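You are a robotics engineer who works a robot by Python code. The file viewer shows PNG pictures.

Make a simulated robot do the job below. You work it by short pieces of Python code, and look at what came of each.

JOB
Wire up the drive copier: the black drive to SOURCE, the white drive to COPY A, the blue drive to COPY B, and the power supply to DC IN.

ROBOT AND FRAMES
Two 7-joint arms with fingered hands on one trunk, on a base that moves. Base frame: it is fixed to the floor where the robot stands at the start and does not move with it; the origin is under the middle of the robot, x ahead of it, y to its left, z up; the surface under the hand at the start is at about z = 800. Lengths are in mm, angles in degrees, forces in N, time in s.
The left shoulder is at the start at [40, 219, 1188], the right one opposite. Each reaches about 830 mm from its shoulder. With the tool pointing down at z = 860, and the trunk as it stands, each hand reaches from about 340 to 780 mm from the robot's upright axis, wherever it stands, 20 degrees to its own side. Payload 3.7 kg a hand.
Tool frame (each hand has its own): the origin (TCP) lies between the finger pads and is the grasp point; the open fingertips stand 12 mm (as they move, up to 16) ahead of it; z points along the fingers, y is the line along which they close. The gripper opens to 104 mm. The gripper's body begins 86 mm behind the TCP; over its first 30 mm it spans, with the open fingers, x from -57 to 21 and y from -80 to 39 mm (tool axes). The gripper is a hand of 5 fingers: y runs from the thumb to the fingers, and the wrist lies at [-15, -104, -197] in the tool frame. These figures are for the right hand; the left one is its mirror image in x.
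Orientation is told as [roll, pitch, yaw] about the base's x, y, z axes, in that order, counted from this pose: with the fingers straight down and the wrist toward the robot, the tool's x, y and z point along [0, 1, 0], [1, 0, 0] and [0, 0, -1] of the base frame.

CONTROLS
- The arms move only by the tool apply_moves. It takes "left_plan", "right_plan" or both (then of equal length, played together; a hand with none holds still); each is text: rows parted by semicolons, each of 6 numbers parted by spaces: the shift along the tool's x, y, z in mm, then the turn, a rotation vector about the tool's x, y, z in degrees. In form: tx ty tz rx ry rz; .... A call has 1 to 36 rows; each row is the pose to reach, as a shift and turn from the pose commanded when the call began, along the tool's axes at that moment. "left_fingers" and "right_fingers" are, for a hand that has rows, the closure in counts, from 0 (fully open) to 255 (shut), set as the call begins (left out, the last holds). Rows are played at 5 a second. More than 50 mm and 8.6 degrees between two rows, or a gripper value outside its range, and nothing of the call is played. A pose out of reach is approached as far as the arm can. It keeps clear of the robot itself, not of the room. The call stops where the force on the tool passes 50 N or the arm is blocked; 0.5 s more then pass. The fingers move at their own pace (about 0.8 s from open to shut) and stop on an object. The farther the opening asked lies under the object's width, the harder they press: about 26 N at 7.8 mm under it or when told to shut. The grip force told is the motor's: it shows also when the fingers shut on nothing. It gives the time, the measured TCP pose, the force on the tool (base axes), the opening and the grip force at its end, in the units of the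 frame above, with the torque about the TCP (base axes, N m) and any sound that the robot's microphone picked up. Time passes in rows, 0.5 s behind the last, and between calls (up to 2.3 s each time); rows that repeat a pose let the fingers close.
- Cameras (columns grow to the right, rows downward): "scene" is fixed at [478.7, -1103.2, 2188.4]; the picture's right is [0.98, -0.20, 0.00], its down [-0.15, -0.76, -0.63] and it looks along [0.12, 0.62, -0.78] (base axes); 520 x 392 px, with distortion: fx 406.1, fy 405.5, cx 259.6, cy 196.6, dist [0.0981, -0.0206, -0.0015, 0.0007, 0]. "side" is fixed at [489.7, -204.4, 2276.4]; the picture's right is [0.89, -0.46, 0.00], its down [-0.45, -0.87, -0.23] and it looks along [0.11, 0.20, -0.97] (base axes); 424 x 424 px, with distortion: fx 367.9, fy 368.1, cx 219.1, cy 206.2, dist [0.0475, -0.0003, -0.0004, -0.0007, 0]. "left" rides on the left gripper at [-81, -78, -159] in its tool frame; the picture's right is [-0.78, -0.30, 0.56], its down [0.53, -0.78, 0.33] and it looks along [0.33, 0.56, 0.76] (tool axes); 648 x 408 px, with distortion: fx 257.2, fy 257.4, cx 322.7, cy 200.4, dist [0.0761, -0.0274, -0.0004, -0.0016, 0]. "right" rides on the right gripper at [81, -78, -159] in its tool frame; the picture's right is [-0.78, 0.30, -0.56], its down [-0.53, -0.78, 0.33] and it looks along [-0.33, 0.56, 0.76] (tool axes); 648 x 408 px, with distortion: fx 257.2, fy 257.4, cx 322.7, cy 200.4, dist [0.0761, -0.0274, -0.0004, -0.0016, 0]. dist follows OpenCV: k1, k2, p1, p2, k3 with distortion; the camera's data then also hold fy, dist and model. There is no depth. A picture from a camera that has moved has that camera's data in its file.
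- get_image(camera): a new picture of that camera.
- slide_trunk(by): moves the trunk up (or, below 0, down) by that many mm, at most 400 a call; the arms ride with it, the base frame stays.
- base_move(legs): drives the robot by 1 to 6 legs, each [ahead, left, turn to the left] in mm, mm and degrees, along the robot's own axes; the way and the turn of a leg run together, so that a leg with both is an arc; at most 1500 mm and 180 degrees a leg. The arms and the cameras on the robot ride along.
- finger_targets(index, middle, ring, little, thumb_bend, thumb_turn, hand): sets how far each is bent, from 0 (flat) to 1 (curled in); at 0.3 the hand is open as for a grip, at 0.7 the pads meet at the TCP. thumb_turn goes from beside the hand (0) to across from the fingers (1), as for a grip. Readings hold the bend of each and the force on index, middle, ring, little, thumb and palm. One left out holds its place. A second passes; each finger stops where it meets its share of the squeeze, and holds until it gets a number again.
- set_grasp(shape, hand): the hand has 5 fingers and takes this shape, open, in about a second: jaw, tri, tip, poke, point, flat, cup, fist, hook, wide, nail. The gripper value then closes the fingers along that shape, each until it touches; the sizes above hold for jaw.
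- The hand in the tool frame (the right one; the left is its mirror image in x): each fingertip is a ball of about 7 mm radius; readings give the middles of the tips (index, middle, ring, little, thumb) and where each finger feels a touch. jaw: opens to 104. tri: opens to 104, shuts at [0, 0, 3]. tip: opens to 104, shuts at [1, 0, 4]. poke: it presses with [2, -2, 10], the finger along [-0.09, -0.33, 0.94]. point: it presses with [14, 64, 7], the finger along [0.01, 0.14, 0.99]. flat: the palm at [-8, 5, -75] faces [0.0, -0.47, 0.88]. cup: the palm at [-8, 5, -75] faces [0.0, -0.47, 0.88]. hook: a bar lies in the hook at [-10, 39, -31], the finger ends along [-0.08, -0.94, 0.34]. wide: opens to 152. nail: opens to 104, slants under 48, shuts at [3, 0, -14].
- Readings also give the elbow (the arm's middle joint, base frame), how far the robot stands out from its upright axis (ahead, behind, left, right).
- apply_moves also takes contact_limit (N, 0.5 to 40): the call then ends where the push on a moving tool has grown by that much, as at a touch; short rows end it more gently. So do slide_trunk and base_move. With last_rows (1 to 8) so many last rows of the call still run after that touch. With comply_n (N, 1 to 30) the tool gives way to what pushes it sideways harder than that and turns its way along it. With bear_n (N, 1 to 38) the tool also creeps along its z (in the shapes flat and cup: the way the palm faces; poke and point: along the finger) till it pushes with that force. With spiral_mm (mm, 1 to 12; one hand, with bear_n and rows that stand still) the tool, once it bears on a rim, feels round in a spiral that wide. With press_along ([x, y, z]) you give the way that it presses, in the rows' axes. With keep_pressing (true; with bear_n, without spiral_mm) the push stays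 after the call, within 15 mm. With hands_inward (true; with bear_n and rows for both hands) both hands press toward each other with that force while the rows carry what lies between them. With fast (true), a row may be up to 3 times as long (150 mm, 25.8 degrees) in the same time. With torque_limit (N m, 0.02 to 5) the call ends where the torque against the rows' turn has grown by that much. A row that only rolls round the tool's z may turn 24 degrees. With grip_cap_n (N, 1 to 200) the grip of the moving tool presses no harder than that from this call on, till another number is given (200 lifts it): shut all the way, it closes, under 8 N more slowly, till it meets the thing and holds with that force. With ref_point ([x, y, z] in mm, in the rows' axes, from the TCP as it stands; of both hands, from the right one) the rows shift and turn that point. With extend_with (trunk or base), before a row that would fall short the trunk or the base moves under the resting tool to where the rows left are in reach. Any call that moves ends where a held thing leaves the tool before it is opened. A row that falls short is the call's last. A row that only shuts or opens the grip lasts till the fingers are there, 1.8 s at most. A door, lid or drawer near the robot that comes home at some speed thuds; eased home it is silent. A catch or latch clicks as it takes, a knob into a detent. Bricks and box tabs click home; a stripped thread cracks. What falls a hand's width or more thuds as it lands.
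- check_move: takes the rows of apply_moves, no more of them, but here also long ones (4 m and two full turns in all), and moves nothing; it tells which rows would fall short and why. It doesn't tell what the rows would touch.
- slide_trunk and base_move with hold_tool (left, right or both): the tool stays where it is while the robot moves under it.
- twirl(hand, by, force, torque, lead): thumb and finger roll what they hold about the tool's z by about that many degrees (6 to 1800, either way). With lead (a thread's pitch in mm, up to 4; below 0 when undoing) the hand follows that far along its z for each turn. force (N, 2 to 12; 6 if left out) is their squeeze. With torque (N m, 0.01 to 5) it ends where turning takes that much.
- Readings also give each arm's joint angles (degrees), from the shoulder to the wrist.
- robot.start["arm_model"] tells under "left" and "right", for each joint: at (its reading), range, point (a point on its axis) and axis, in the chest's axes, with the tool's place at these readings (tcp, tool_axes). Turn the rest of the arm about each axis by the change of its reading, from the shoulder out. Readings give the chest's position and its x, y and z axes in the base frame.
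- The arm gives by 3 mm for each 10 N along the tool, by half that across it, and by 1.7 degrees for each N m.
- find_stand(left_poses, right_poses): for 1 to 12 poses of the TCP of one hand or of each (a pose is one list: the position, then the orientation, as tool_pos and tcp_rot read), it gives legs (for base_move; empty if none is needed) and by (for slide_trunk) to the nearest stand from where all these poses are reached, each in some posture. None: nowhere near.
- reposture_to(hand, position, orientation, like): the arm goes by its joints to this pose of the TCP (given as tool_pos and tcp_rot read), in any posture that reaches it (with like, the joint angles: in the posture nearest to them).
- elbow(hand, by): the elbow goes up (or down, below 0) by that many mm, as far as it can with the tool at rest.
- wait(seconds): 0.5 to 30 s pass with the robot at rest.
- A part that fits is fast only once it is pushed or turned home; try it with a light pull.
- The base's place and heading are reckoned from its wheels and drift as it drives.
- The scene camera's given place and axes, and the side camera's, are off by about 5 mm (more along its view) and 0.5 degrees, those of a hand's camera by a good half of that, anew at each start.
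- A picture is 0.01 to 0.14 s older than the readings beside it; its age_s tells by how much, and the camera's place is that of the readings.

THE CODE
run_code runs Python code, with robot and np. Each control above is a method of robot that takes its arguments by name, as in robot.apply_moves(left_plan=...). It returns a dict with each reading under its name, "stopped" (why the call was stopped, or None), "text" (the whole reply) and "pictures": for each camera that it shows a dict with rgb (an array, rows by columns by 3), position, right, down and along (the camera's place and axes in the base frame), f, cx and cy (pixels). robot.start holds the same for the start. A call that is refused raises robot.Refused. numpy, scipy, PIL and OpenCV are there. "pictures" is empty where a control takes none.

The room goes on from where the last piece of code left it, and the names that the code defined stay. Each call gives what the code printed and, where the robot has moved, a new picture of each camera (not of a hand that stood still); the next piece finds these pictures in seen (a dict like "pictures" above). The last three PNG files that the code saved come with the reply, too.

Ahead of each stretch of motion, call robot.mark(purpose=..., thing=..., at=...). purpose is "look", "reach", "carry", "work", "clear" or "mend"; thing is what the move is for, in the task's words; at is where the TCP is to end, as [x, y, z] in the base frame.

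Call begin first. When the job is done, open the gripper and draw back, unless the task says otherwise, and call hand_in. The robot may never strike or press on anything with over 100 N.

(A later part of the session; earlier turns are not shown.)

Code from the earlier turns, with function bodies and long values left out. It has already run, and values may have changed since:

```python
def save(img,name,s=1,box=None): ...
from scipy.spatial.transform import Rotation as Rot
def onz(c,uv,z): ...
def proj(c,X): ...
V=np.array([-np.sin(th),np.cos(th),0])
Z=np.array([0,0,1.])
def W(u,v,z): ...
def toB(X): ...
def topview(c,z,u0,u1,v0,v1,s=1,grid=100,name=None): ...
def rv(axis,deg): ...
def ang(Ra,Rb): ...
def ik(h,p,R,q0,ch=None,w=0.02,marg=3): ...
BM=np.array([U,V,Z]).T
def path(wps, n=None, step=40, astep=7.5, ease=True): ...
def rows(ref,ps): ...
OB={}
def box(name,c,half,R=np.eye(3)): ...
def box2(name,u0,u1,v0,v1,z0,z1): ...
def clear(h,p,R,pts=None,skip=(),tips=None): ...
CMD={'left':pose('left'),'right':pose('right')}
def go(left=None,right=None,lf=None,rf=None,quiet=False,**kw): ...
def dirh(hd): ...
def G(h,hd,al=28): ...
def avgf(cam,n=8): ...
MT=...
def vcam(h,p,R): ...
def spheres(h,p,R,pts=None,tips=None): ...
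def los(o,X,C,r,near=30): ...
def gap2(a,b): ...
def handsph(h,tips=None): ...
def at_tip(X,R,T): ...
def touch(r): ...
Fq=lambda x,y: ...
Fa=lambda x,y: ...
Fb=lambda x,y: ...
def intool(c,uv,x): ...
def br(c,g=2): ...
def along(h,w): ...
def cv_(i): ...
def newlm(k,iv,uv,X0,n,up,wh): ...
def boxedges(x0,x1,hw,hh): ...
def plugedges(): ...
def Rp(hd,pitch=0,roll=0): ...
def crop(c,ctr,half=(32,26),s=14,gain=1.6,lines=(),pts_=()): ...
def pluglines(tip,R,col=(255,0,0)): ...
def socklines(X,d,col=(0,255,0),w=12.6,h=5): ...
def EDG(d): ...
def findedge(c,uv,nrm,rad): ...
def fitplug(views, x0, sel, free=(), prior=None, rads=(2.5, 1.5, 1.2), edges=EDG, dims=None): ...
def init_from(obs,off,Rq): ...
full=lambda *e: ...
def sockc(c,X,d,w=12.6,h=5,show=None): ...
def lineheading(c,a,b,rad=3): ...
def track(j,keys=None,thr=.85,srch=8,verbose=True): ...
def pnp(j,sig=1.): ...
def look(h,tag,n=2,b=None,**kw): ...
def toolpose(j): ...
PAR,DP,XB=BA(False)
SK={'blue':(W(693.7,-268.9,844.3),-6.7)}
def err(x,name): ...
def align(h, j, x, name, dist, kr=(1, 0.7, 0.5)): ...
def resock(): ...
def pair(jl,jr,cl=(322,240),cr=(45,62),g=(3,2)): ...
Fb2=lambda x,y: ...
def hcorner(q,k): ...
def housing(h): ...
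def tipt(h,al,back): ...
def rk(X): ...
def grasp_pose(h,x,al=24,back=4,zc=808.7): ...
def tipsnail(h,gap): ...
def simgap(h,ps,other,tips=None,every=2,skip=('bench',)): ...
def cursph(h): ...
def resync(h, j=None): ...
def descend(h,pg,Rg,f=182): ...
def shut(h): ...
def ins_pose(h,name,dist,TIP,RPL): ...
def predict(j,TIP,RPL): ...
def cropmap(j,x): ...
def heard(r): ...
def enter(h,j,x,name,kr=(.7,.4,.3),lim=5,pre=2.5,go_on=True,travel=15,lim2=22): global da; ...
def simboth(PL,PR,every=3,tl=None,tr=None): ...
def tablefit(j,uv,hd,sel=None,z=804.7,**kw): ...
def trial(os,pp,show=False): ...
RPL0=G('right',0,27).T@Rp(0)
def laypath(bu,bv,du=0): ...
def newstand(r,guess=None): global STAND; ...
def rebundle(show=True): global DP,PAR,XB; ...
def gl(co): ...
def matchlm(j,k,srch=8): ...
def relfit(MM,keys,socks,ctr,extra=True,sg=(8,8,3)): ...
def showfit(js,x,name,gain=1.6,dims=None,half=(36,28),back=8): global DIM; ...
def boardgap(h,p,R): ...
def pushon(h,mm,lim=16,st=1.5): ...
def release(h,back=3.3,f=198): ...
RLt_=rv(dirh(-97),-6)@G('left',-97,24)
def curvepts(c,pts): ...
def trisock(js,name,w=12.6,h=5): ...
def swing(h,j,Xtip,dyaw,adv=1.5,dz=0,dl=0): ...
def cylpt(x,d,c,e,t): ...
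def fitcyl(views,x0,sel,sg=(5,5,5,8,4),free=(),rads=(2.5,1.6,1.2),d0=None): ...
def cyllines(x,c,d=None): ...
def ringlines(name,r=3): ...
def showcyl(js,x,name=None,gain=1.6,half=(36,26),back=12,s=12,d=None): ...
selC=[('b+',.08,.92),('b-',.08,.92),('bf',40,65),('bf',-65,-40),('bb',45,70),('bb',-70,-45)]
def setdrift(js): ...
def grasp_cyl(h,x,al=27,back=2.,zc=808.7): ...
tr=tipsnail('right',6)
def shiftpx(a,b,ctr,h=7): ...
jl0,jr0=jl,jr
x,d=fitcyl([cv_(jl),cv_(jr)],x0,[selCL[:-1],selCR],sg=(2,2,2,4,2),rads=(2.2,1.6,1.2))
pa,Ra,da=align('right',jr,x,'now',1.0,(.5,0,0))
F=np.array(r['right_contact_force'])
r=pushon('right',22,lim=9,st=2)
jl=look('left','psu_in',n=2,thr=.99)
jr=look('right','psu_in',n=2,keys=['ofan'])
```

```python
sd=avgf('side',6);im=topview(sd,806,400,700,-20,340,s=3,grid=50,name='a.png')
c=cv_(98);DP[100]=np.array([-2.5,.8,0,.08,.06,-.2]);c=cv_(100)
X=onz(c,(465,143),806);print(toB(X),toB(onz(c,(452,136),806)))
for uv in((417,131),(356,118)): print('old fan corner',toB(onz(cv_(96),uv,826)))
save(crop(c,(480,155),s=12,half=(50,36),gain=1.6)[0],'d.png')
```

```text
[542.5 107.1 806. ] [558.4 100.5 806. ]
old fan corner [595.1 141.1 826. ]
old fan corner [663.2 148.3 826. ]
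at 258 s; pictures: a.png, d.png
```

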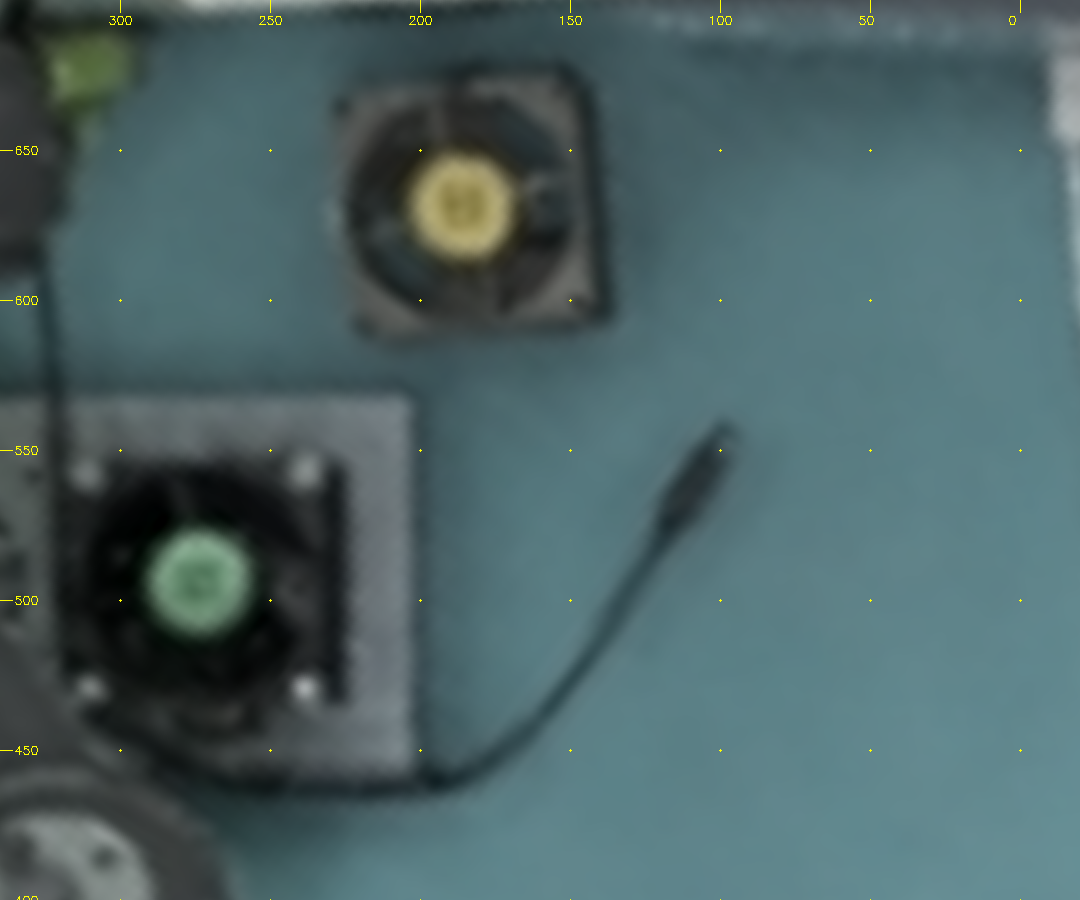

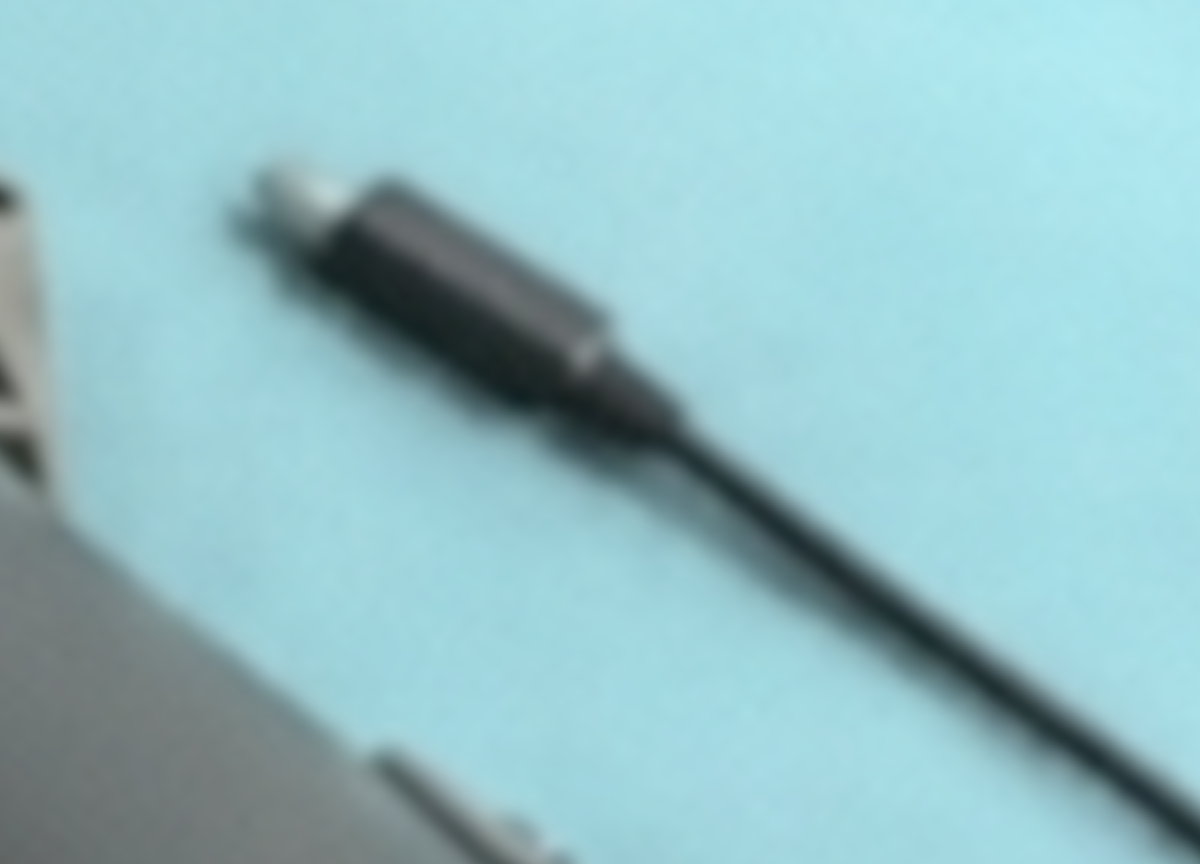

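```python
box2('psu',698,826,262,361,802,886)
x0=np.r_[W(559,98,805.6),-30,0]
xb,d=fitcyl([cv_(100),cv_(96)][:1],x0,[selC],sg=(5,5,.2,6,.3),rads=(3,2,1.3))
pg,Rg=grasp_cyl('right',xb,27,4.2)
p_,R_=CMD['right'];p_=p_-da*2+Z*.5
wp=[(p_,R_),(p_-da*14+Z*8,R_),(p_-da*40+Z*52,G('right',0,27)),(W(590,225,925),G('right',-12,27)),(pg+Z*62+V*14,Rg),(pg+Z*12,Rg)]
PR=path(wp,step=30,astep=7);po=W(600,425,897)
PL=[CMD['left']]*2+path([CMD['left'],(W(596,540,915),RLt_),(po,RLt_)],n=len(PR)-2)
simboth(PL+[PL[-1]],PR+[(pg,Rg)],every=2,tl=tipsnail('left',23),tr=tipsnail('right',26))
print(proj(vcam('left',po,RLt_),rk(SK['dcin'][0])))
print(robot.check_move(right_plan=rows(CMD['right'],PR),left_plan=rows(CMD['left'],PL))['text'][:30])
```

```text
tip [558.44  94.22 805.58] hp [-30.57   0.05] {} sd [0.26 0.52 0.2  1.11 0.31] 
  res {'0b+': -0.08, '0b-': 0.04, '0bf': 0.1, '0bb': -0.27}
r 0 [666. 305. 845.] [  63.    8.  -78.   63.   21. -103.  153.] err0 ('psu', np.float64(29.8), 28) other None
r 2 [638. 304. 891.] [  65.   14.  -78.   79.   25. -112.  153.] err0 ('pfan', np.float64(58.6), 25) other None
r 4 [610. 263. 917.] [  79.   21.  -94.   88.   46. -112.  169.] err2 ('pfan', np.float64(76.2), 25) other None
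r 5 [596. 235. 924.] [  80.   27.  -94.   92.   49. -112.  169.] err12 ('pfan', np.float64(82.9), 25) other None
r 6 [582. 212. 924.] [  79.   31.  -93.   95.   50. -112.  169.] err20 ('pfan', np.float64(82.1), 21) other None
r 7 [568. 187. 916.] [  77.   36.  -91.   97.   49. -112.  169.] err27 ('pfan', np.float64(77.2), 25) other None
r 8 [553. 162. 902.] [  72.   40.  -87.   99.   46. -112.  169.] err32 ('pfan', np.float64(70.2), 26) other None
r 9 [541. 140. 885.] [  66.   43.  -82.  100.   43. -112.  169.] err35 ('pfan', np.float64(62.9), 26) other None
r 10 [533. 122. 866.] [  59.   44.  -77.   99.   39. -112.  169.] err36 ('plate', np.float64(57.8), 26) other None
r 11 [530. 111. 845.] [  53.   44.  -72.   97.   34. -112.  169.] err32 ('plate', np.float64(47.3), 26) other None
r 12 [530. 104. 821.] [  48.   41.  -68.   94.   28. -112.  169.] err23 ('plate', np.float64(41.4), 26) other None
r 13 [531. 102. 806.] [  45.   40.  -67.   92.   25. -112.  169.] err17 ('pfan', np.float64(41.2), 0) other None
r 14 [531. 102. 794.] [  43.   38.  -65.   90.   22. -112.  169.] err13 ('pfan', np.float64(31.4), 0) other None
l 0 [600. 650. 897.] [ 64.  56. -74.  93.  78. -47.  37.] err0 ('bkeypad', np.float64(76.8), 28) other 178
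l 2 [599. 638. 901.] [ 65.  55. -74.  94.  76. -48.  40.] err0 ('bkeypad', np.float64(81.7), 28) other 159
l 4 [597. 597. 910.] [ 66.  51. -75.  97.  71. -50.  48.] err0 ('bkeypad', np.float64(96.7), 26) other 145
l 6 [596. 556. 915.] [ 67.  46. -76.  98.  66. -53.  55.] err0 ('driver', np.float64(101.2), 12) other 146
l 8 [596. 514. 914.] [ 68.  41. -76.  97.  61. -55.  61.] err0 ('driver', np.float64(87.5), 12) other 151
l 10 [597. 473. 909.] [ 68.  35. -77.  95.  57. -56.  66.] err0 ('driver', np.float64(76.8), 21) other 152
l 12 [599. 435. 900.] [ 67.  28. -78.  92.  54. -57.  69.] err0 ('driver', np.float64(67.8), 21) other 147
l 14 [600. 425. 897.] [ 67.  27. -79.  91.  53. -57.  70.] err0 ('driver', np.float64(65.4), 21) other 153
[584.9  53.6]
every row is in reach
left fin
at 258 s; pictures: scene, side
```

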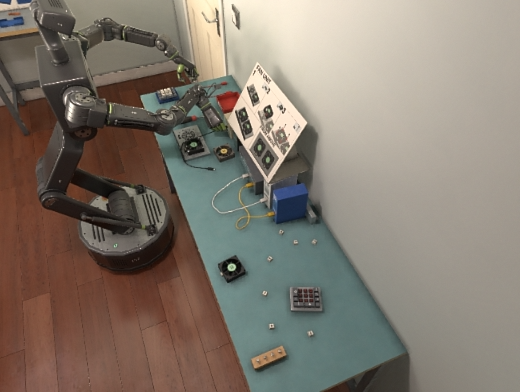

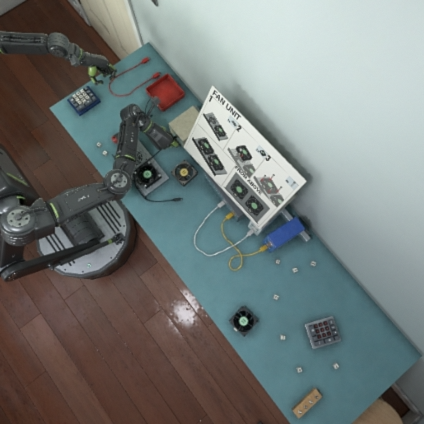

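```python
wp=[(p_,R_),(p_-da*14+Z*8,R_),(p_-da*40+Z*52,G('right',0,30)),(W(590,220,918),G('right',-8,38)),(pg+Z*55+V*12,G('right',-25,33)),(pg+Z*12,Rg)]
PR=path(wp,step=30,astep=7)
PL=[CMD['left']]*2+path([CMD['left'],(W(596,540,915),RLt_),(po,RLt_)],n=len(PR)-2)
q=np.array([40,3,-29,59,-23,-94,127.])
for p,R in (PR+[(pg,Rg)])[3::2]:
    q,e,pts=ik('right',p,R,q);print(q.round(),round(e),toB(pts[3]).round(),clear('right',p,R,pts,('bench',),tipsnail('right',26)))
print(robot.check_move(right_plan=rows(CMD['right'],PR+[(pg,Rg)]))['text'][:30])
robot.mark(purpose='clear',thing='black power lead plug in the power supply',at=PR[2][0].round().tolist())
CMD['right']=(CMD['right'][0]+Z*0,CMD['right'][1])
release('right',2,200)
robot.mark(purpose='reach',thing='black power lead, second plug',at=pg.round().tolist())
r=go(left=PL,right=PR,rf=192);print(heard(r),r['right_elbow'])
jl=look('left','bk2_hover',n=3,keys=['ofan','pfan','kdata','dcin','src'],thr=.8);jr=look('right','bk2_hover',n=3,keys=['ofan','pfan','kdata','dcin','src','cpa'],thr=.8)
x,d=fitcyl([cv_(jr)],xb,[[('b+',.5,.92),('b-',.1,.92),('bf',40,65),('bf',-65,-40)]],sg=(5,5,.3,5,.5),rads=(4,2.5,1.3))
showcyl([jr],x,None,1.6,half=(46,32),back=20,d=d)
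```

```text
[  36.   -1.  -35.   87.  -31. -112.  120.] 0 [299. 233. 946.] ('pfan', np.float64(58.3), 25)
[  29.    2.  -28.   99.  -38. -112.  116.] 0 [266. 216. 922.] ('pfan', np.float64(66.2), 25)
[  23.    3.  -22.  105.  -42. -112.  113.] 0 [240. 210. 908.] ('pfan', np.float64(65.1), 25)
[  18.    5.  -17.  106.  -42. -112.  115.] 0 [216. 194. 898.] ('pfan', np.float64(56.4), 26)
[  17.    6.  -13.  101.  -41. -111.  120.] 0 [206. 191. 894.] ('plate', np.float64(45.5), 26)
[  19.    4.  -10.   92.  -40. -110.  123.] 0 [216. 197. 898.] ('pfan', np.float64(41.2), 0)
every row is in reach
right fi
relaxed [-3.2, 0.3, 3.3]
22.4 [0.5, 0.4, -0.3] [] []
t 266.3 stopped: None
  left uvz [601.  424.6 896.7] {'tcp_rot': [-24.0, 5.8, 3.9], 'contact_force': [0.1, -0.3, -0.5], 'torque': [-0.03, 0.01, 0.02], 'finger_gap': 23.3, 'finger_force': 0.0, 'finger forces': [0.0, 0.0, 0.1, 0.1, 0.0, 0.0], 'joint angles': [67.4, 27.5, -78.5, 91.8, 52.7, -56.7, 70.0]}
  right uvz [534.5  98.3 802.7] {'tcp_rot': [26.7, 0.2, -109.4], 'contact_force': [-0.4, 0.3, 0.3], 'torque': [0.03, -0.03, 0.01], 'finger_gap': 26.1, 'finger_force': 0.1, 'finger forces': [0.1, 0.0, 0.0, 0.0, 0.0, 0.1], 'joint angles': [19.2, 7.3, -13.3, 91.8, -35.8, -112.3, 125.8]}
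   ["left joints allow a turn about the tool's z of: [110.0, -110.0]", "right joints allow a turn about the tool's z of: [100.0, -170.0]"]
[] [180.5, 219.0, 901.0]
101 bk2_hover left ['ofan 0.98', 'pfan 0.99', 'kdata 0.96', 'dcin 0.96']
  pnp 101 [-0.32 -1.07  0.19 -0.13  0.1  -0.05] {'ofan': 0.07, 'pfan': 0.1, 'kdata': 0.18, 'dcin': 0.21}
102 bk2_hover right ['src 0.80']
  pnp 102 [-0.15  0.6  -0.88  0.05  0.04  0.02] {'src': 0.02}
tip [560.09  97.5  805.57] hp [-23.7    0.05] {} sd [0.23 0.31 0.3  0.93 0.5 ] 
  res {'0b+': -0.48, '0b-': 0.0, '0bf': 0.03}
at 266 s; pictures: scene, right, left, side, a.png
```

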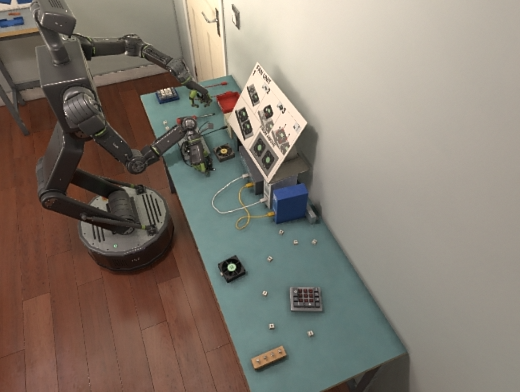

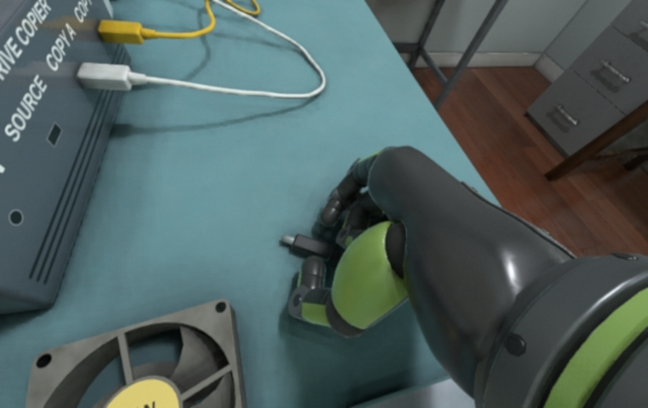

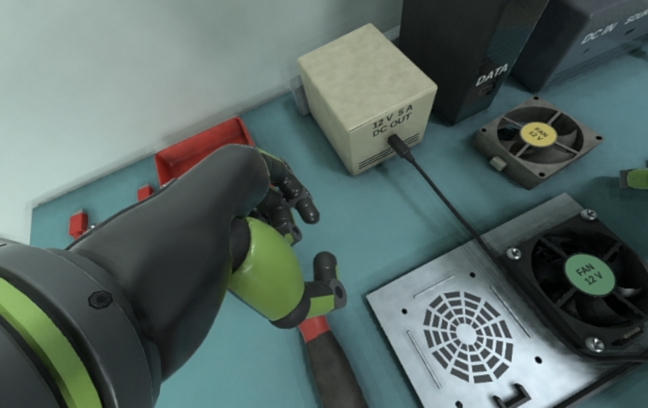

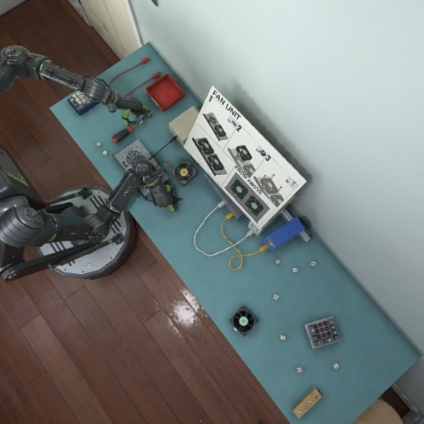

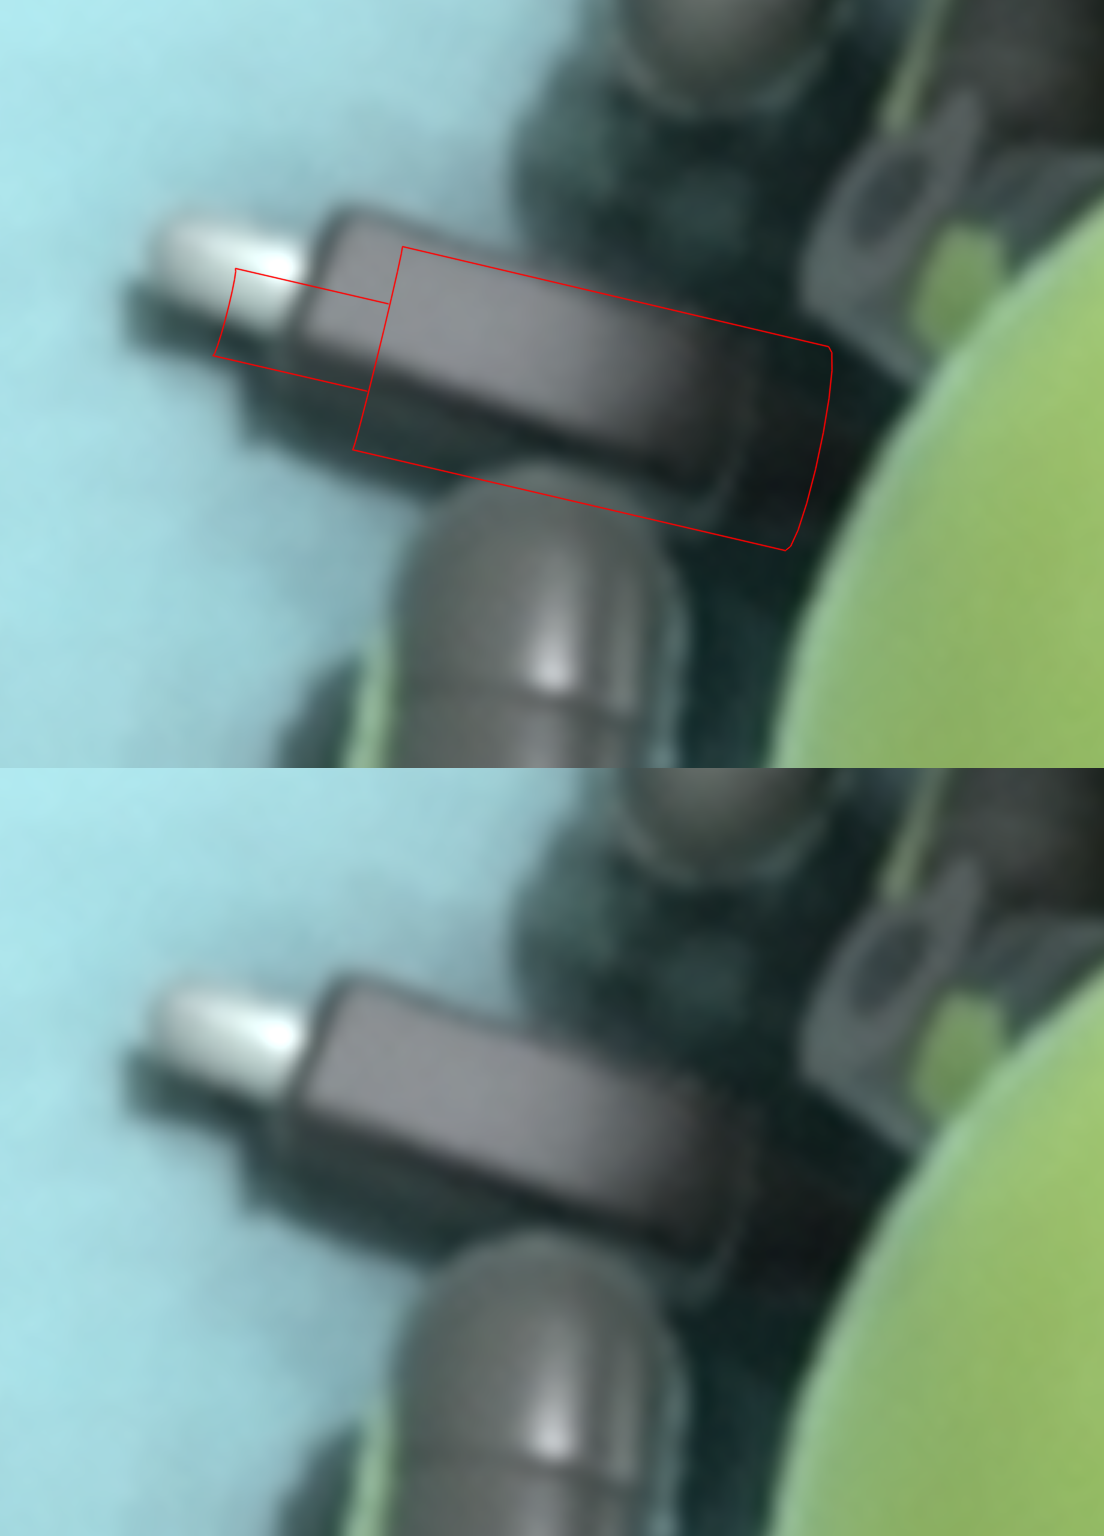

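```python
def cylinit(j,x,ptip,prear,z=805.6,back=20,half=(46,32),s=12):
    f=crop(cv_(j),proj(cv_(j),x[:3]-Rp(x[3],x[4])[:,0]*back),s=s,half=half)[1]
    a,b=onz(cv_(j),f(*ptip),z),onz(cv_(j),f(*prear),z);dd=toB(a-b);return np.r_[a,np.degrees(np.arctan2(dd[1],dd[0])),0,0]
x0=cylinit(jr,x,(150,245),(735,430));print(toB(x0[:3]),x0[3])
x,d=fitcyl([cv_(jr)],x0,[[('b-',.5,.92),('bf',-65,-35),('p+',.1,.6),('p-',.1,.6),('pf',-40,40)]],sg=(3,3,.3,2,.5),rads=(2,1.5,1.2))
showcyl([jr],x,None,1.6,half=(46,32),back=20,d=d)
resync('right',jr);pg2,Rg2=grasp_cyl('right',x,27,4.2);print(toB(pg2),toB(CMD['right'][0]),ang(Rg2,CMD['right'][1]))
```

```text
[563.7  92.6 805.6] -28.465949318108887
tip [563.66  92.88 805.63] hp [-27.69   0.02] {} sd [0.15 0.22 0.3  0.79 0.5 ] 
  res {'0b-': -0.05, '0bf': 0.46, '0p+': -0.01, '0p-': 0.38, '0pf': -0.1}
resync [ 3.4 -3.2 -4.4] 0.23
[535.8  99.5 794. ] [534.5  98.7 801.6] 2.8205182733332723
at 266 s; pictures: a.png
```

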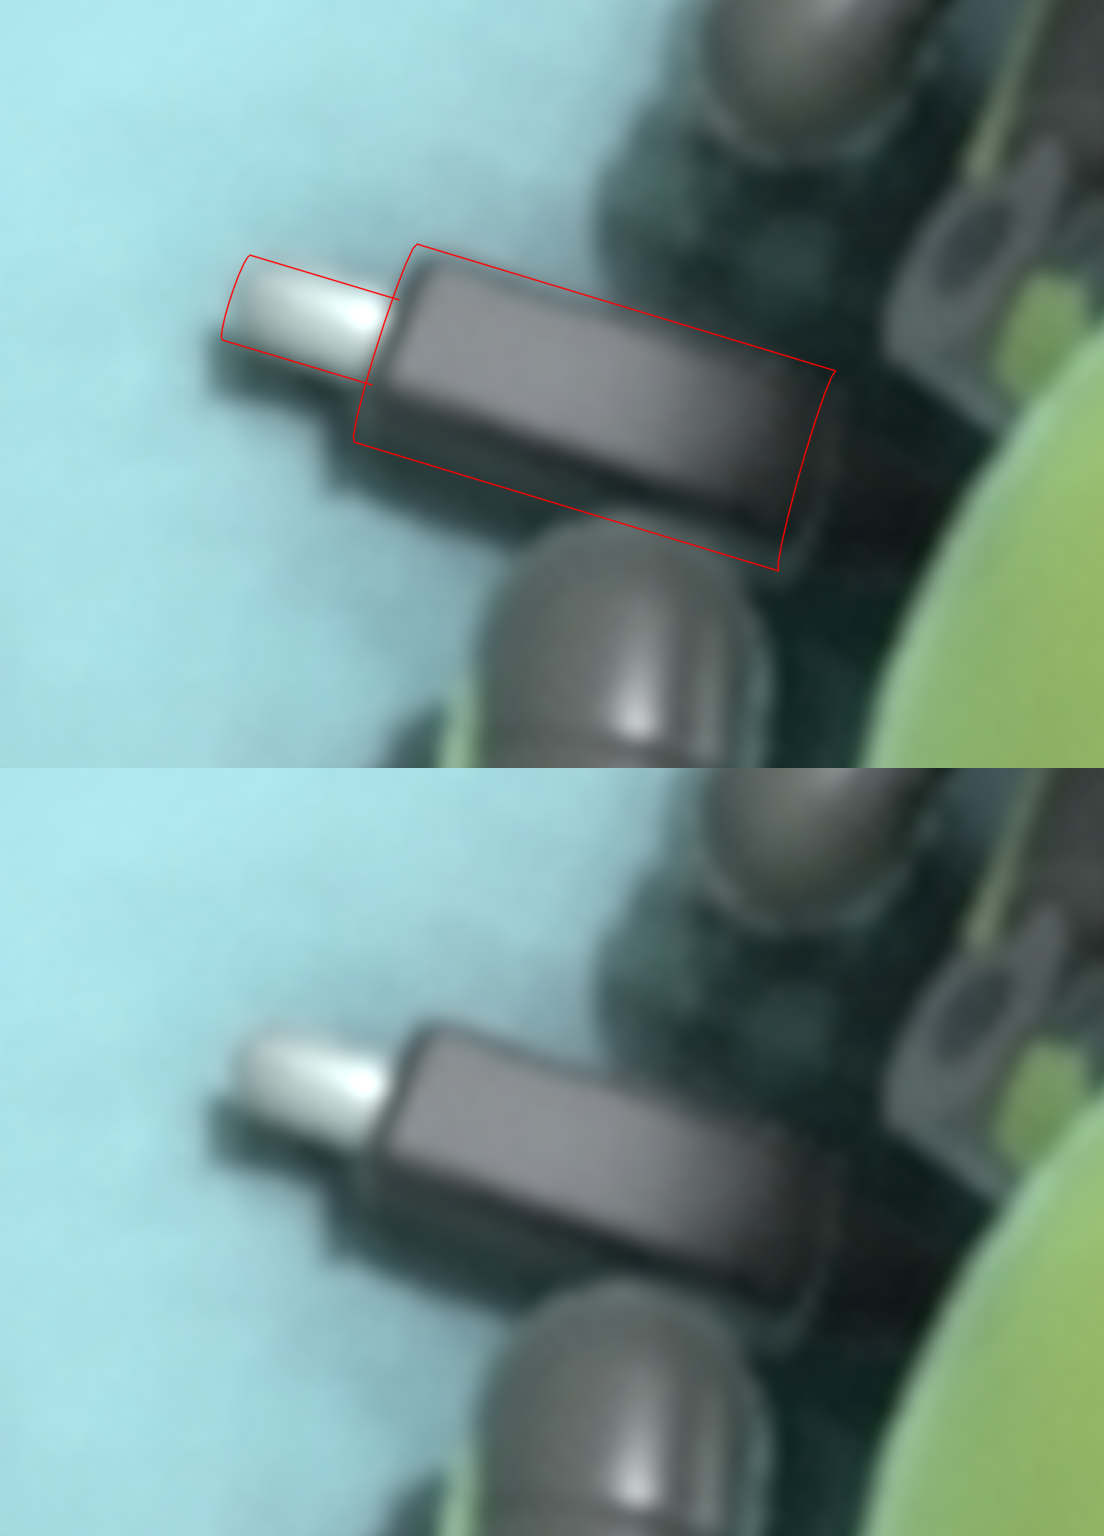

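```python
xb=x.copy();xb[:3]-=dirh(x[3])*.6;xb[3]-=.7
pg2,Rg2=grasp_cyl('right',xb,27,4.4)
jh=jr
robot.mark(purpose='reach',thing='black power lead, second plug',at=pg2.round().tolist())
r=descend('right',pg2,Rg2,192);r=shut('right')
jr=look('right','bk2_grip',n=4,keys=['ofan','dcin','src','cpa'],thr=.8)
save(crop(cv_(jr),(312,240),s=12,half=(46,32),gain=1.8)[0],'a.png')
save(crop(cv_(jl),(600,330),s=8,half=(48,78),gain=2.2)[0],'d.png')
```

```text
t 268.1 stopped: stopped in row 7 (right hand): the force on the tool changed by as much as was asked; the commanded pose now lies on the row's line, as far along as the tool got
  right uvz [533.4 101.  793.9] {'tcp_rot': [26.8, 0.1, -107.4], 'contact_force': [0.9, -0.7, 0.7], 'torque': [0.0, 0.0, 0.01], 'finger_gap': 26.0, 'finger_force': 0.1, 'finger forces': [0.1, 0.0, 0.1, 0.1, 0.6, 0.0], 'joint angles': [18.3, 8.3, -14.4, 91.7, -34.3, -110.6, 126.2]}
   ["right joints allow a turn about the tool's z of: [100.0, -170.0]", "stopped in row 7 (right hand): the force on the tool changed by as much as was asked; the commanded pose now lies on the row's line, as far along as the tool got"]
[[2.4, 19.7, -14.1], [-7.9, -2.9, -46.9], [-24.4, -7.6, -54.7], [-35.9, -9.9, -62.2], [2.4, -21.5, -14.9]] ['right_touch: [-, -, -, -, [-2.0, -23.2, -8.6]]']
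[0.0, 0.0, 0.0, 0.0, 3.1, 0.1] ['right_touch: [-, -, -, -, [-2.2, -23.8, -6.8]]']
t 270.6 stopped: None
  right uvz [534.7 101.9 795. ] {'tcp_rot': [27.0, 0.2, -107.5], 'contact_force': [-0.9, 0.4, 4.5], 'torque': [0.02, 0.03, 0.0], 'finger_gap': 5.3, 'finger_force': 23.0, 'finger forces': [21.0, 0.1, 0.1, 0.1, 16.3, 0.0], 'joint angles': [18.3, 8.2, -14.4, 91.5, -34.4, -110.4, 126.3]}
   ["right joints allow a turn about the tool's z of: [100.0, -170.0]"]
[[3.9, 8.6, -13.3], [-7.6, -2.5, -55.0], [-25.3, -6.5, -62.7], [-36.8, -7.0, -68.1], [2.5, -13.7, -15.1]] ['right_touch: [[0.1, 4.8, -9.3], -, -, -, [-0.4, -8.4, -9.9]]']
103 bk2_grip right ['src 0.97']
  pnp 103 [-0.58  0.24 -1.51  0.04  0.06 -0.01] {'src': 0.02}
at 271 s; pictures: scene, right, side, a.png, d.png
```

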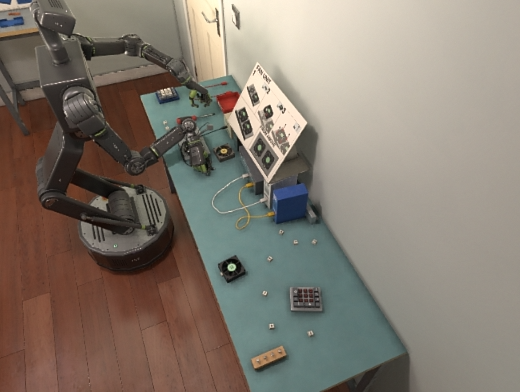

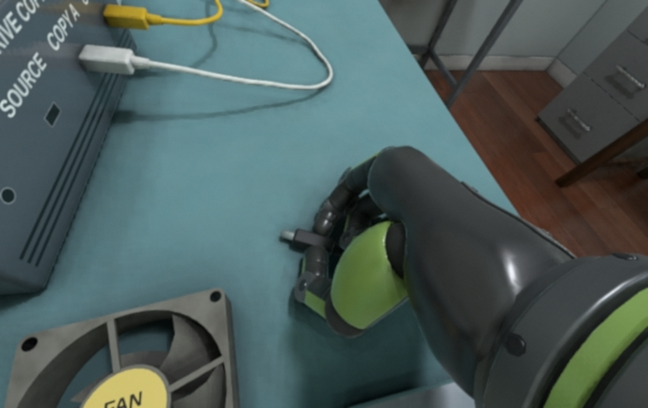

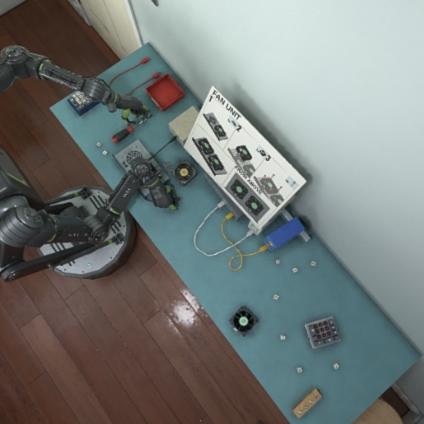

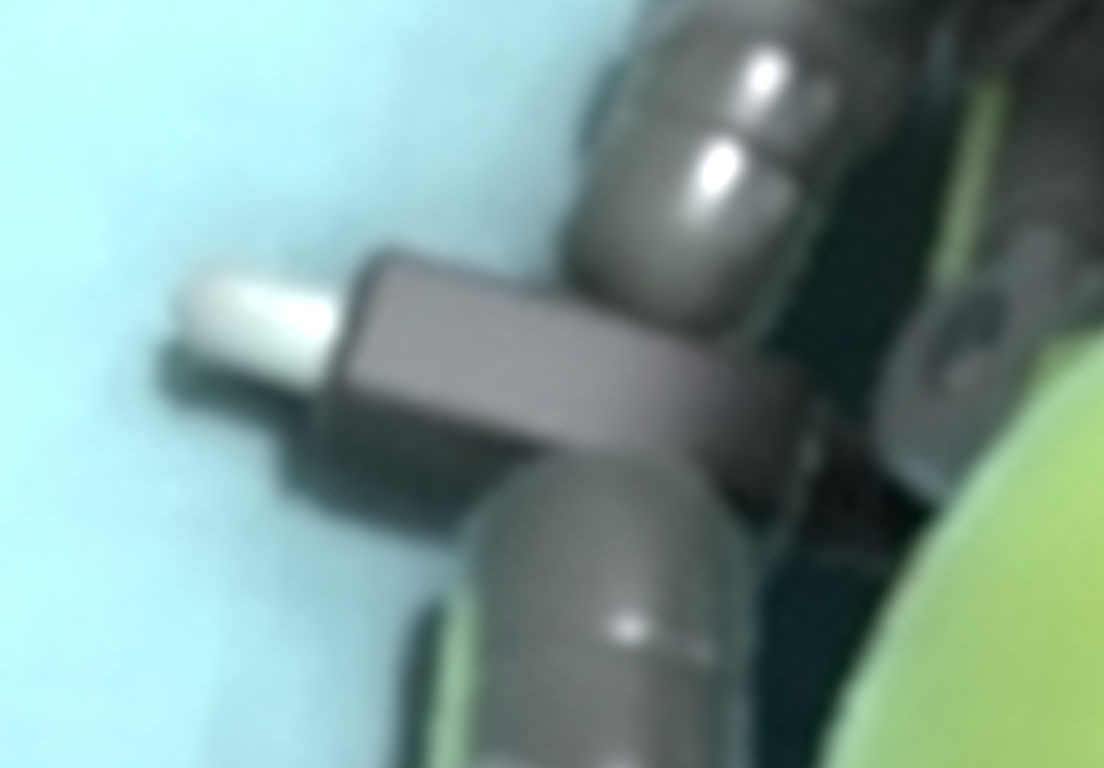

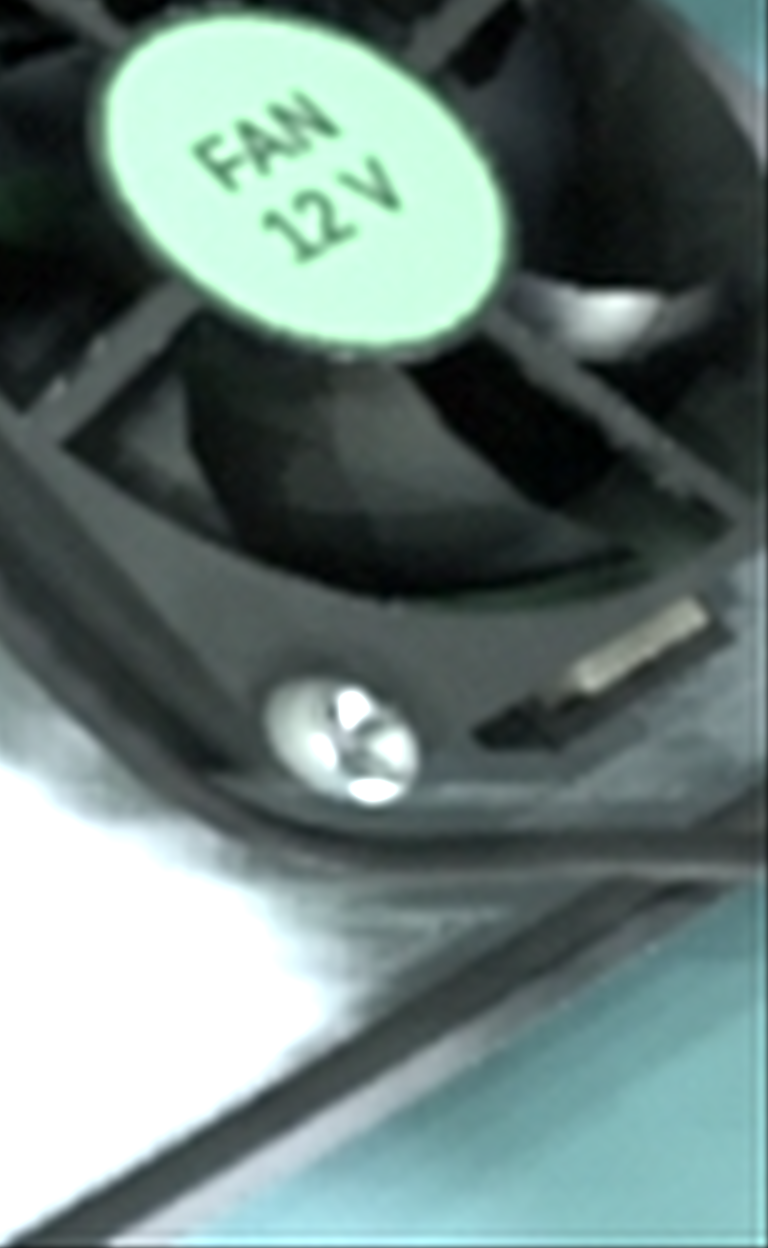

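```python
x0=cylinit(jr,np.r_[onz(cv_(jr),(312,240),805.6),0,0,0],(178,295),(800,455),back=0);print(toB(x0[:3]),x0[3])
x,d=fitcyl([cv_(jr)],x0,[[('b-',.55,.92),('bf',-65,-35),('p+',.1,.6),('p-',.1,.6),('pf',-40,40)]],sg=(3,3,.3,2,.5),rads=(2,1.5,1.2))
pt,Rt_=toolpose(jr);TIP=Rt_.T@(x[:3]-pt);RPL=Rt_.T@Rp(*x[3:6]);print(TIP,Rot.from_matrix(RPL0.T@RPL).as_euler('ZYX',degrees=True))
Xd=trisock([jl,jh,jr],'dcin',5.5,5.5);Xsr=trisock([45,46,jh,jr],'src')
SK['now']=(Xd,SK['dcin'][1])
RPL=RPL0@rv([0,0,1],1.5)
pi_,Ri_=ins_pose('right','now',8,TIP,RPL);p_,R_=CMD['right']
wp=[(p_+Z*16,R_),(W(522,116,860),G('right',-20,30)),(W(505,145,935),G('right',-3,37)),(W(503,178,1020),G('right',18,45)),(W(520,195,1105),G('right',32,52)),(W(575,160,1120),G('right',25,47)),(W(612,110,1030),G('right',8,35)),(W(625,88,920),G('right',-2,29)),(pi_-dirh(-3)*12+Z*22,Ri_),(pi_,Ri_)]
PR=[(p_+Z*7,R_),(p_+Z*16,R_)]+path(wp,step=32,astep=7);print(len(PR))
box2('oldfan',590,678,136,222,802,827)
simgap('right',PR,cursph('left'),tr,3)
print(robot.check_move(right_plan=rows(CMD['right'],PR))['text'][:30],[round(boardgap('right',pi_+dirh(-3)*s,Ri_),1) for s in(0,18,24,30)])
```

```text
[563.9  95.8 805.6] -23.118203735851743
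tip [564.38  96.71 805.62] hp [-20.53  -0.06] {} sd [0.19 0.21 0.3  0.8  0.51] 
  res {'0b-': -0.02, '0bf': 0.56, '0p+': -0.04, '0p-': 0.21, '0pf': -0.45}
[27.3 -3.7 -0.2] [ 8.  -0.1 -0. ]
socket [686.3  79.5 844.8] res [0.1 0.2 0.2] shift [ 0.  -2.  -1.2]
socket [682.6  25.8 845.7] res [0.2 0.3 0.3 0.2] shift [-1.  -0.9  0.2]
27
r 0 [535. 102. 802.] [  19.    8.  -14.   92.  -34. -111.  126.] err0 ('pfan', np.float64(39.3), 0) other 151
r 3 [523. 114. 855.] [  16.    6.  -12.  106.  -40. -112.  113.] err0 ('plate', np.float64(55.8), 26) other 131
r 6 [505. 145. 935.] [  12.   10.  -16.  128.  -36. -112.  100.] err0 ('pfan', np.float64(106.4), 26) other 156
r 9 [ 502.  174. 1008.] [  15.   13.  -12.  141.  -22. -111.   89.] err0 ('pfan', np.float64(163.6), 26) other 188
r 10 [ 504.  182. 1036.] [  20.    7.   -7.  141.  -20. -111.   78.] err11 ('plate', np.float64(179.3), 49) other 202
r 11 [ 509.  190. 1070.] [  27.   -2.   -0.  141.  -20. -112.   64.] err14 ('plate', np.float64(152.9), 49) other 197
r 12 [ 516.  195. 1098.] [  33.  -10.    8.  141.  -19. -112.   52.] err12 ('plate', np.float64(141.8), 49) other 198
r 15 [ 579.  156. 1119.] [  42.   -6.    9.  127.  -23. -109.   54.] err0 ('plate', np.float64(133.6), 49) other 201
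r 18 [ 610.  114. 1042.] [  37.   -4.    7.  113.  -34. -102.   64.] err0 ('board', np.float64(95.7), 12) other 179
r 21 [621.  94. 956.] [ 32.  -4.   7. 102. -40. -95.  75.] err0 ('board', np.float64(55.0), 12) other 159
r 24 [631.  76. 868.] [ 29.  -4.   9.  89. -42. -86.  86.] err0 ('copier', np.float64(35.2), 28) other 171
r 26 [646.  74. 832.] [ 30.  -3.   9.  80. -42. -81.  91.] err0 ('copier', np.float64(19.8), 28) other 184
right hand would fall short: r [np.float64(23.2), np.float64(7.7), np.float64(2.5), np.float64(-2.7)]
at 271 s; pictures: scene, side
```

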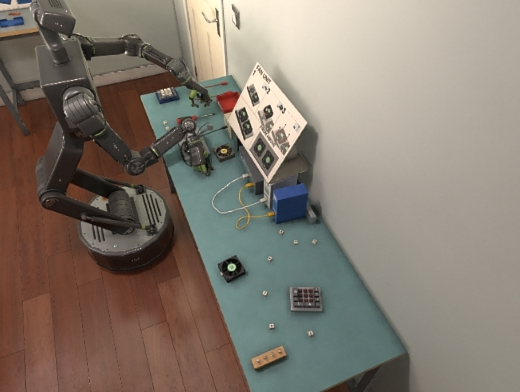

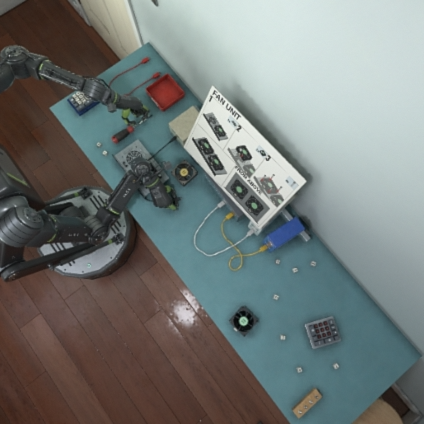

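```python
c_,Rb_,hf_=OB['board'];print('old model lower edge',[toB(c_+Rb_@np.array([-hf_[0],s*hf_[1],-hf_[2]])).round(1) for s in(1,-1)],[toB(c_+Rb_@np.array([-hf_[0],s*hf_[1],hf_[2]])).round(1) for s in(1,)])
save(np.hstack([br(cv_(83),1.2),br(cv_(55),1.2)]),'a.png',1.45)
zb=toB(c_+Rb_@np.array([-hf_[0],0,-hf_[2]]))[2]
for j,a,b in((83,(20,238),(322,86)),(55,(245,93),(520,9))):
    cc=cv_(j);h_,m_,e_=lineheading(cc,onz(cc,a,zb),onz(cc,b,zb),4);print(j,h_,m_,e_,'u at v=160:',m_[0]+(160-m_[1])/np.tan(np.radians(h_)))
for ro in(0,15,25,32):
    Rr=rv(dirh(-2.7),ro)@Ri_;pr_=pi_+Ri_@TIP-Rr@TIP
    q,e,pts=ik('right',pr_,Rr,np.array([30,10,-10,80,-30,-90,110.]))
    print(ro,q.round(),round(e,1),[round(boardgap('right',pr_+dirh(-3)*s,Rr),1) for s in(18,33)],clear('right',pr_+dirh(-3)*18,Rr,pts,('board',),tr),toB(pr_+Rr@MT['right'][0]).round())
```

```text
old model lower edge [array([676.7, 215. , 975. ]), array([ 676.7, -205. ,  975. ])] [array([ 828.1,  215. , 1234. ])]
83 -86.19721400274203 [678.6 -16.1 975. ] 1.614683417565373 u at v=160: 666.8600022799211
55 -90.7112510311731 [663.9  43.6 975. ] 4.362295540399236 u at v=160: 665.2958451408385
0 [ 30.  11. -10.  80. -26. -90. 104.] 0.0 [np.float64(7.7), np.float64(-1.6)] ('copier', np.float64(1.8), 28) [ 652.  152. 1011.]
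15 [ 30.  12.  -1.  82. -13. -90. 100.] 0.0 [np.float64(16.6), np.float64(3.7)] ('copier', np.float64(1.9), 28) [ 650.  107. 1025.]
25 [ 31.  11.   5.  81.  -5. -91.  98.] 0.0 [np.float64(18.5), np.float64(5.5)] ('copier', np.float64(1.9), 28) [ 648.   75. 1027.]
32 [ 32.  11.   9.  80.   1. -92.  96.] 0.0 [np.float64(18.1), np.float64(5.2)] ('copier', np.float64(1.9), 28) [ 647.   53. 1025.]
at 271 s; pictures: a.png
```

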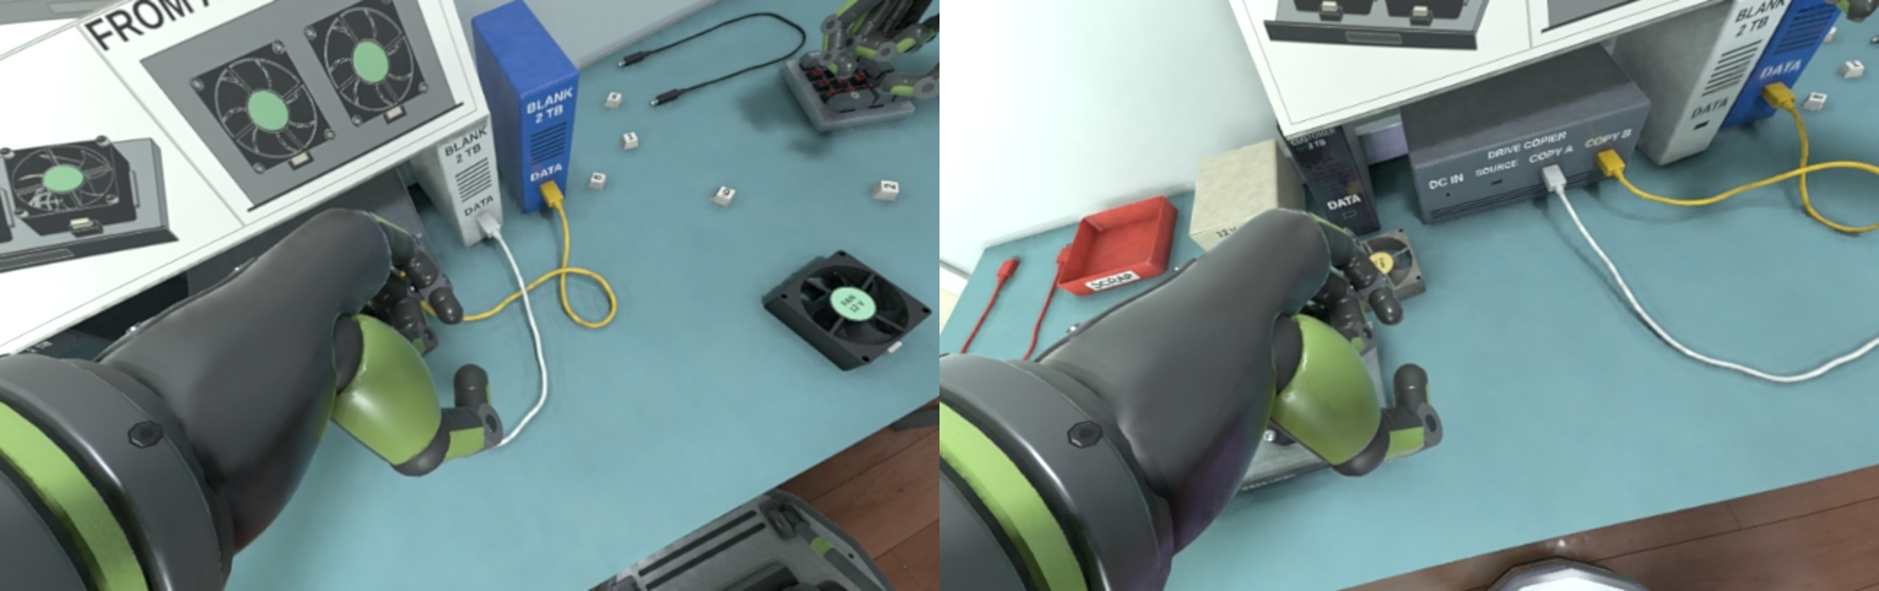

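```python
box('board',(toB(c_)[0]+11,toB(c_)[1],toB(c_)[2]),hf_,rv([0,0,1],4)@BM.T@Rb_);box('foot',(783,5,970),(94,210,2),rv([0,0,1],4))
wp=[(p_+Z*16,R_),(W(522,116,860),G('right',-20,30)),(W(515,140,930),G('right',-8,34)),(W(532,165,1015),G('right',10,40)),(W(552,180,1105),G('right',24,45)),(W(590,150,1115),G('right',20,43)),(W(616,108,1025),G('right',6,34)),(W(626,88,920),G('right',-2,29)),(pi_-dirh(-3)*12+Z*22,Ri_),(pi_,Ri_)]
PR=[(p_+Z*7,R_),(p_+Z*16,R_)]+path(wp,step=30,astep=7);print(len(PR))
simgap('right',PR,cursph('left'),tr,4)
t_=robot.check_move(right_plan=rows(CMD['right'],PR))['text'];print(t_[:200])
if t_.startswith('every'):
    k=int(np.argmax([p[2] for p,R in PR]))+1
    robot.mark(purpose='carry',thing='black power lead, second plug to DC IN',at=PR[k-1][0].round().tolist())
    r=go(right=PR[:k]);print(heard(r),touch(r))
    jl=look('left','bk2_up',n=1,keys=['ofan','pfan','kdata','dcin']);save(br(cv_(jl),1.4),'d.png',1.8)
    sc=avgf('scene',1);save(sc['rgb'],'a.png',7,box=(150,90,280,200))
```

```text
27
r 0 [535. 102. 802.] [  19.    8.  -14.   92.  -34. -111.  126.] err0 ('pfan', np.float64(39.3), 0) other 151
r 4 [519. 122. 878.] [  15.    6.  -12.  112.  -41. -112.  107.] err0 ('plate', np.float64(70.3), 26) other 129
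r 8 [524. 157. 982.] [  19.    5.  -11.  129.  -36. -112.   86.] err0 ('pfan', np.float64(145.4), 26) other 157
r 12 [ 547.  180. 1096.] [  36.   -8.    2.  134.  -30. -112.   56.] err0 ('plate', np.float64(136.7), 49) other 197
r 16 [ 605.  129. 1090.] [  42.   -4.    6.  117.  -32. -107.   60.] err0 ('board', np.float64(126.2), 12) other 184
r 20 [621.  97. 975.] [ 34.  -4.   7. 104. -40. -97.  73.] err0 ('board', np.float64(60.4), 28) other 161
r 24 [632.  76. 866.] [ 29.  -3.   8.  88. -42. -86.  86.] err0 ('copier', np.float64(34.6), 28) other 172
r 26 [646.  74. 832.] [ 30.  -3.   9.  80. -42. -81.  91.] err0 ('copier', np.float64(19.8), 28) other 184
every row is in reach
right fingertips at the last pose, as now bent (base frame): [[617.0, 188.0, 842.0], [587.0, 196.0, 875.0], [568.0, 198.0, 873.0], [556.0, 196.0, 874.0], [614.0, 209.0, 844.0]]
t 274.3 stopped: None
  right uvz [ 581.6  158.5 1112.8] {'tcp_rot': [43.3, 0.1, -57.7], 'contact_force': [-0.1, -0.8, -0.2], 'torque': [-0.02, 0.05, 0.01], 'finger_gap': 3.6, 'finger_force': 11.5, 'finger forces': [11.5, 0.0, 0.0, 0.1, 11.6, 0.0], 'joint angles': [41.6, -0.5, 2.6, 126.3, -22.8, -113.4, 61.0]}
   ["right joints allow a turn about the tool's z of: [20.0, -290.0]"]
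[] ['right_touch: [[1.9, 3.1, -9.9], -, -, -, [2.4, -8.5, -10.5]]']
104 bk2_up left ['ofan 0.99', 'pfan 0.99', 'kdata 0.99', 'dcin 1.00']
  pnp 104 [-0.48 -0.97  0.34 -0.14  0.09 -0.07] {'ofan': 0.1, 'pfan': 0.09, 'kdata': 0.14, 'dcin': 0.21}
at 274 s; pictures: scene, right, side, d.png, a.png
```

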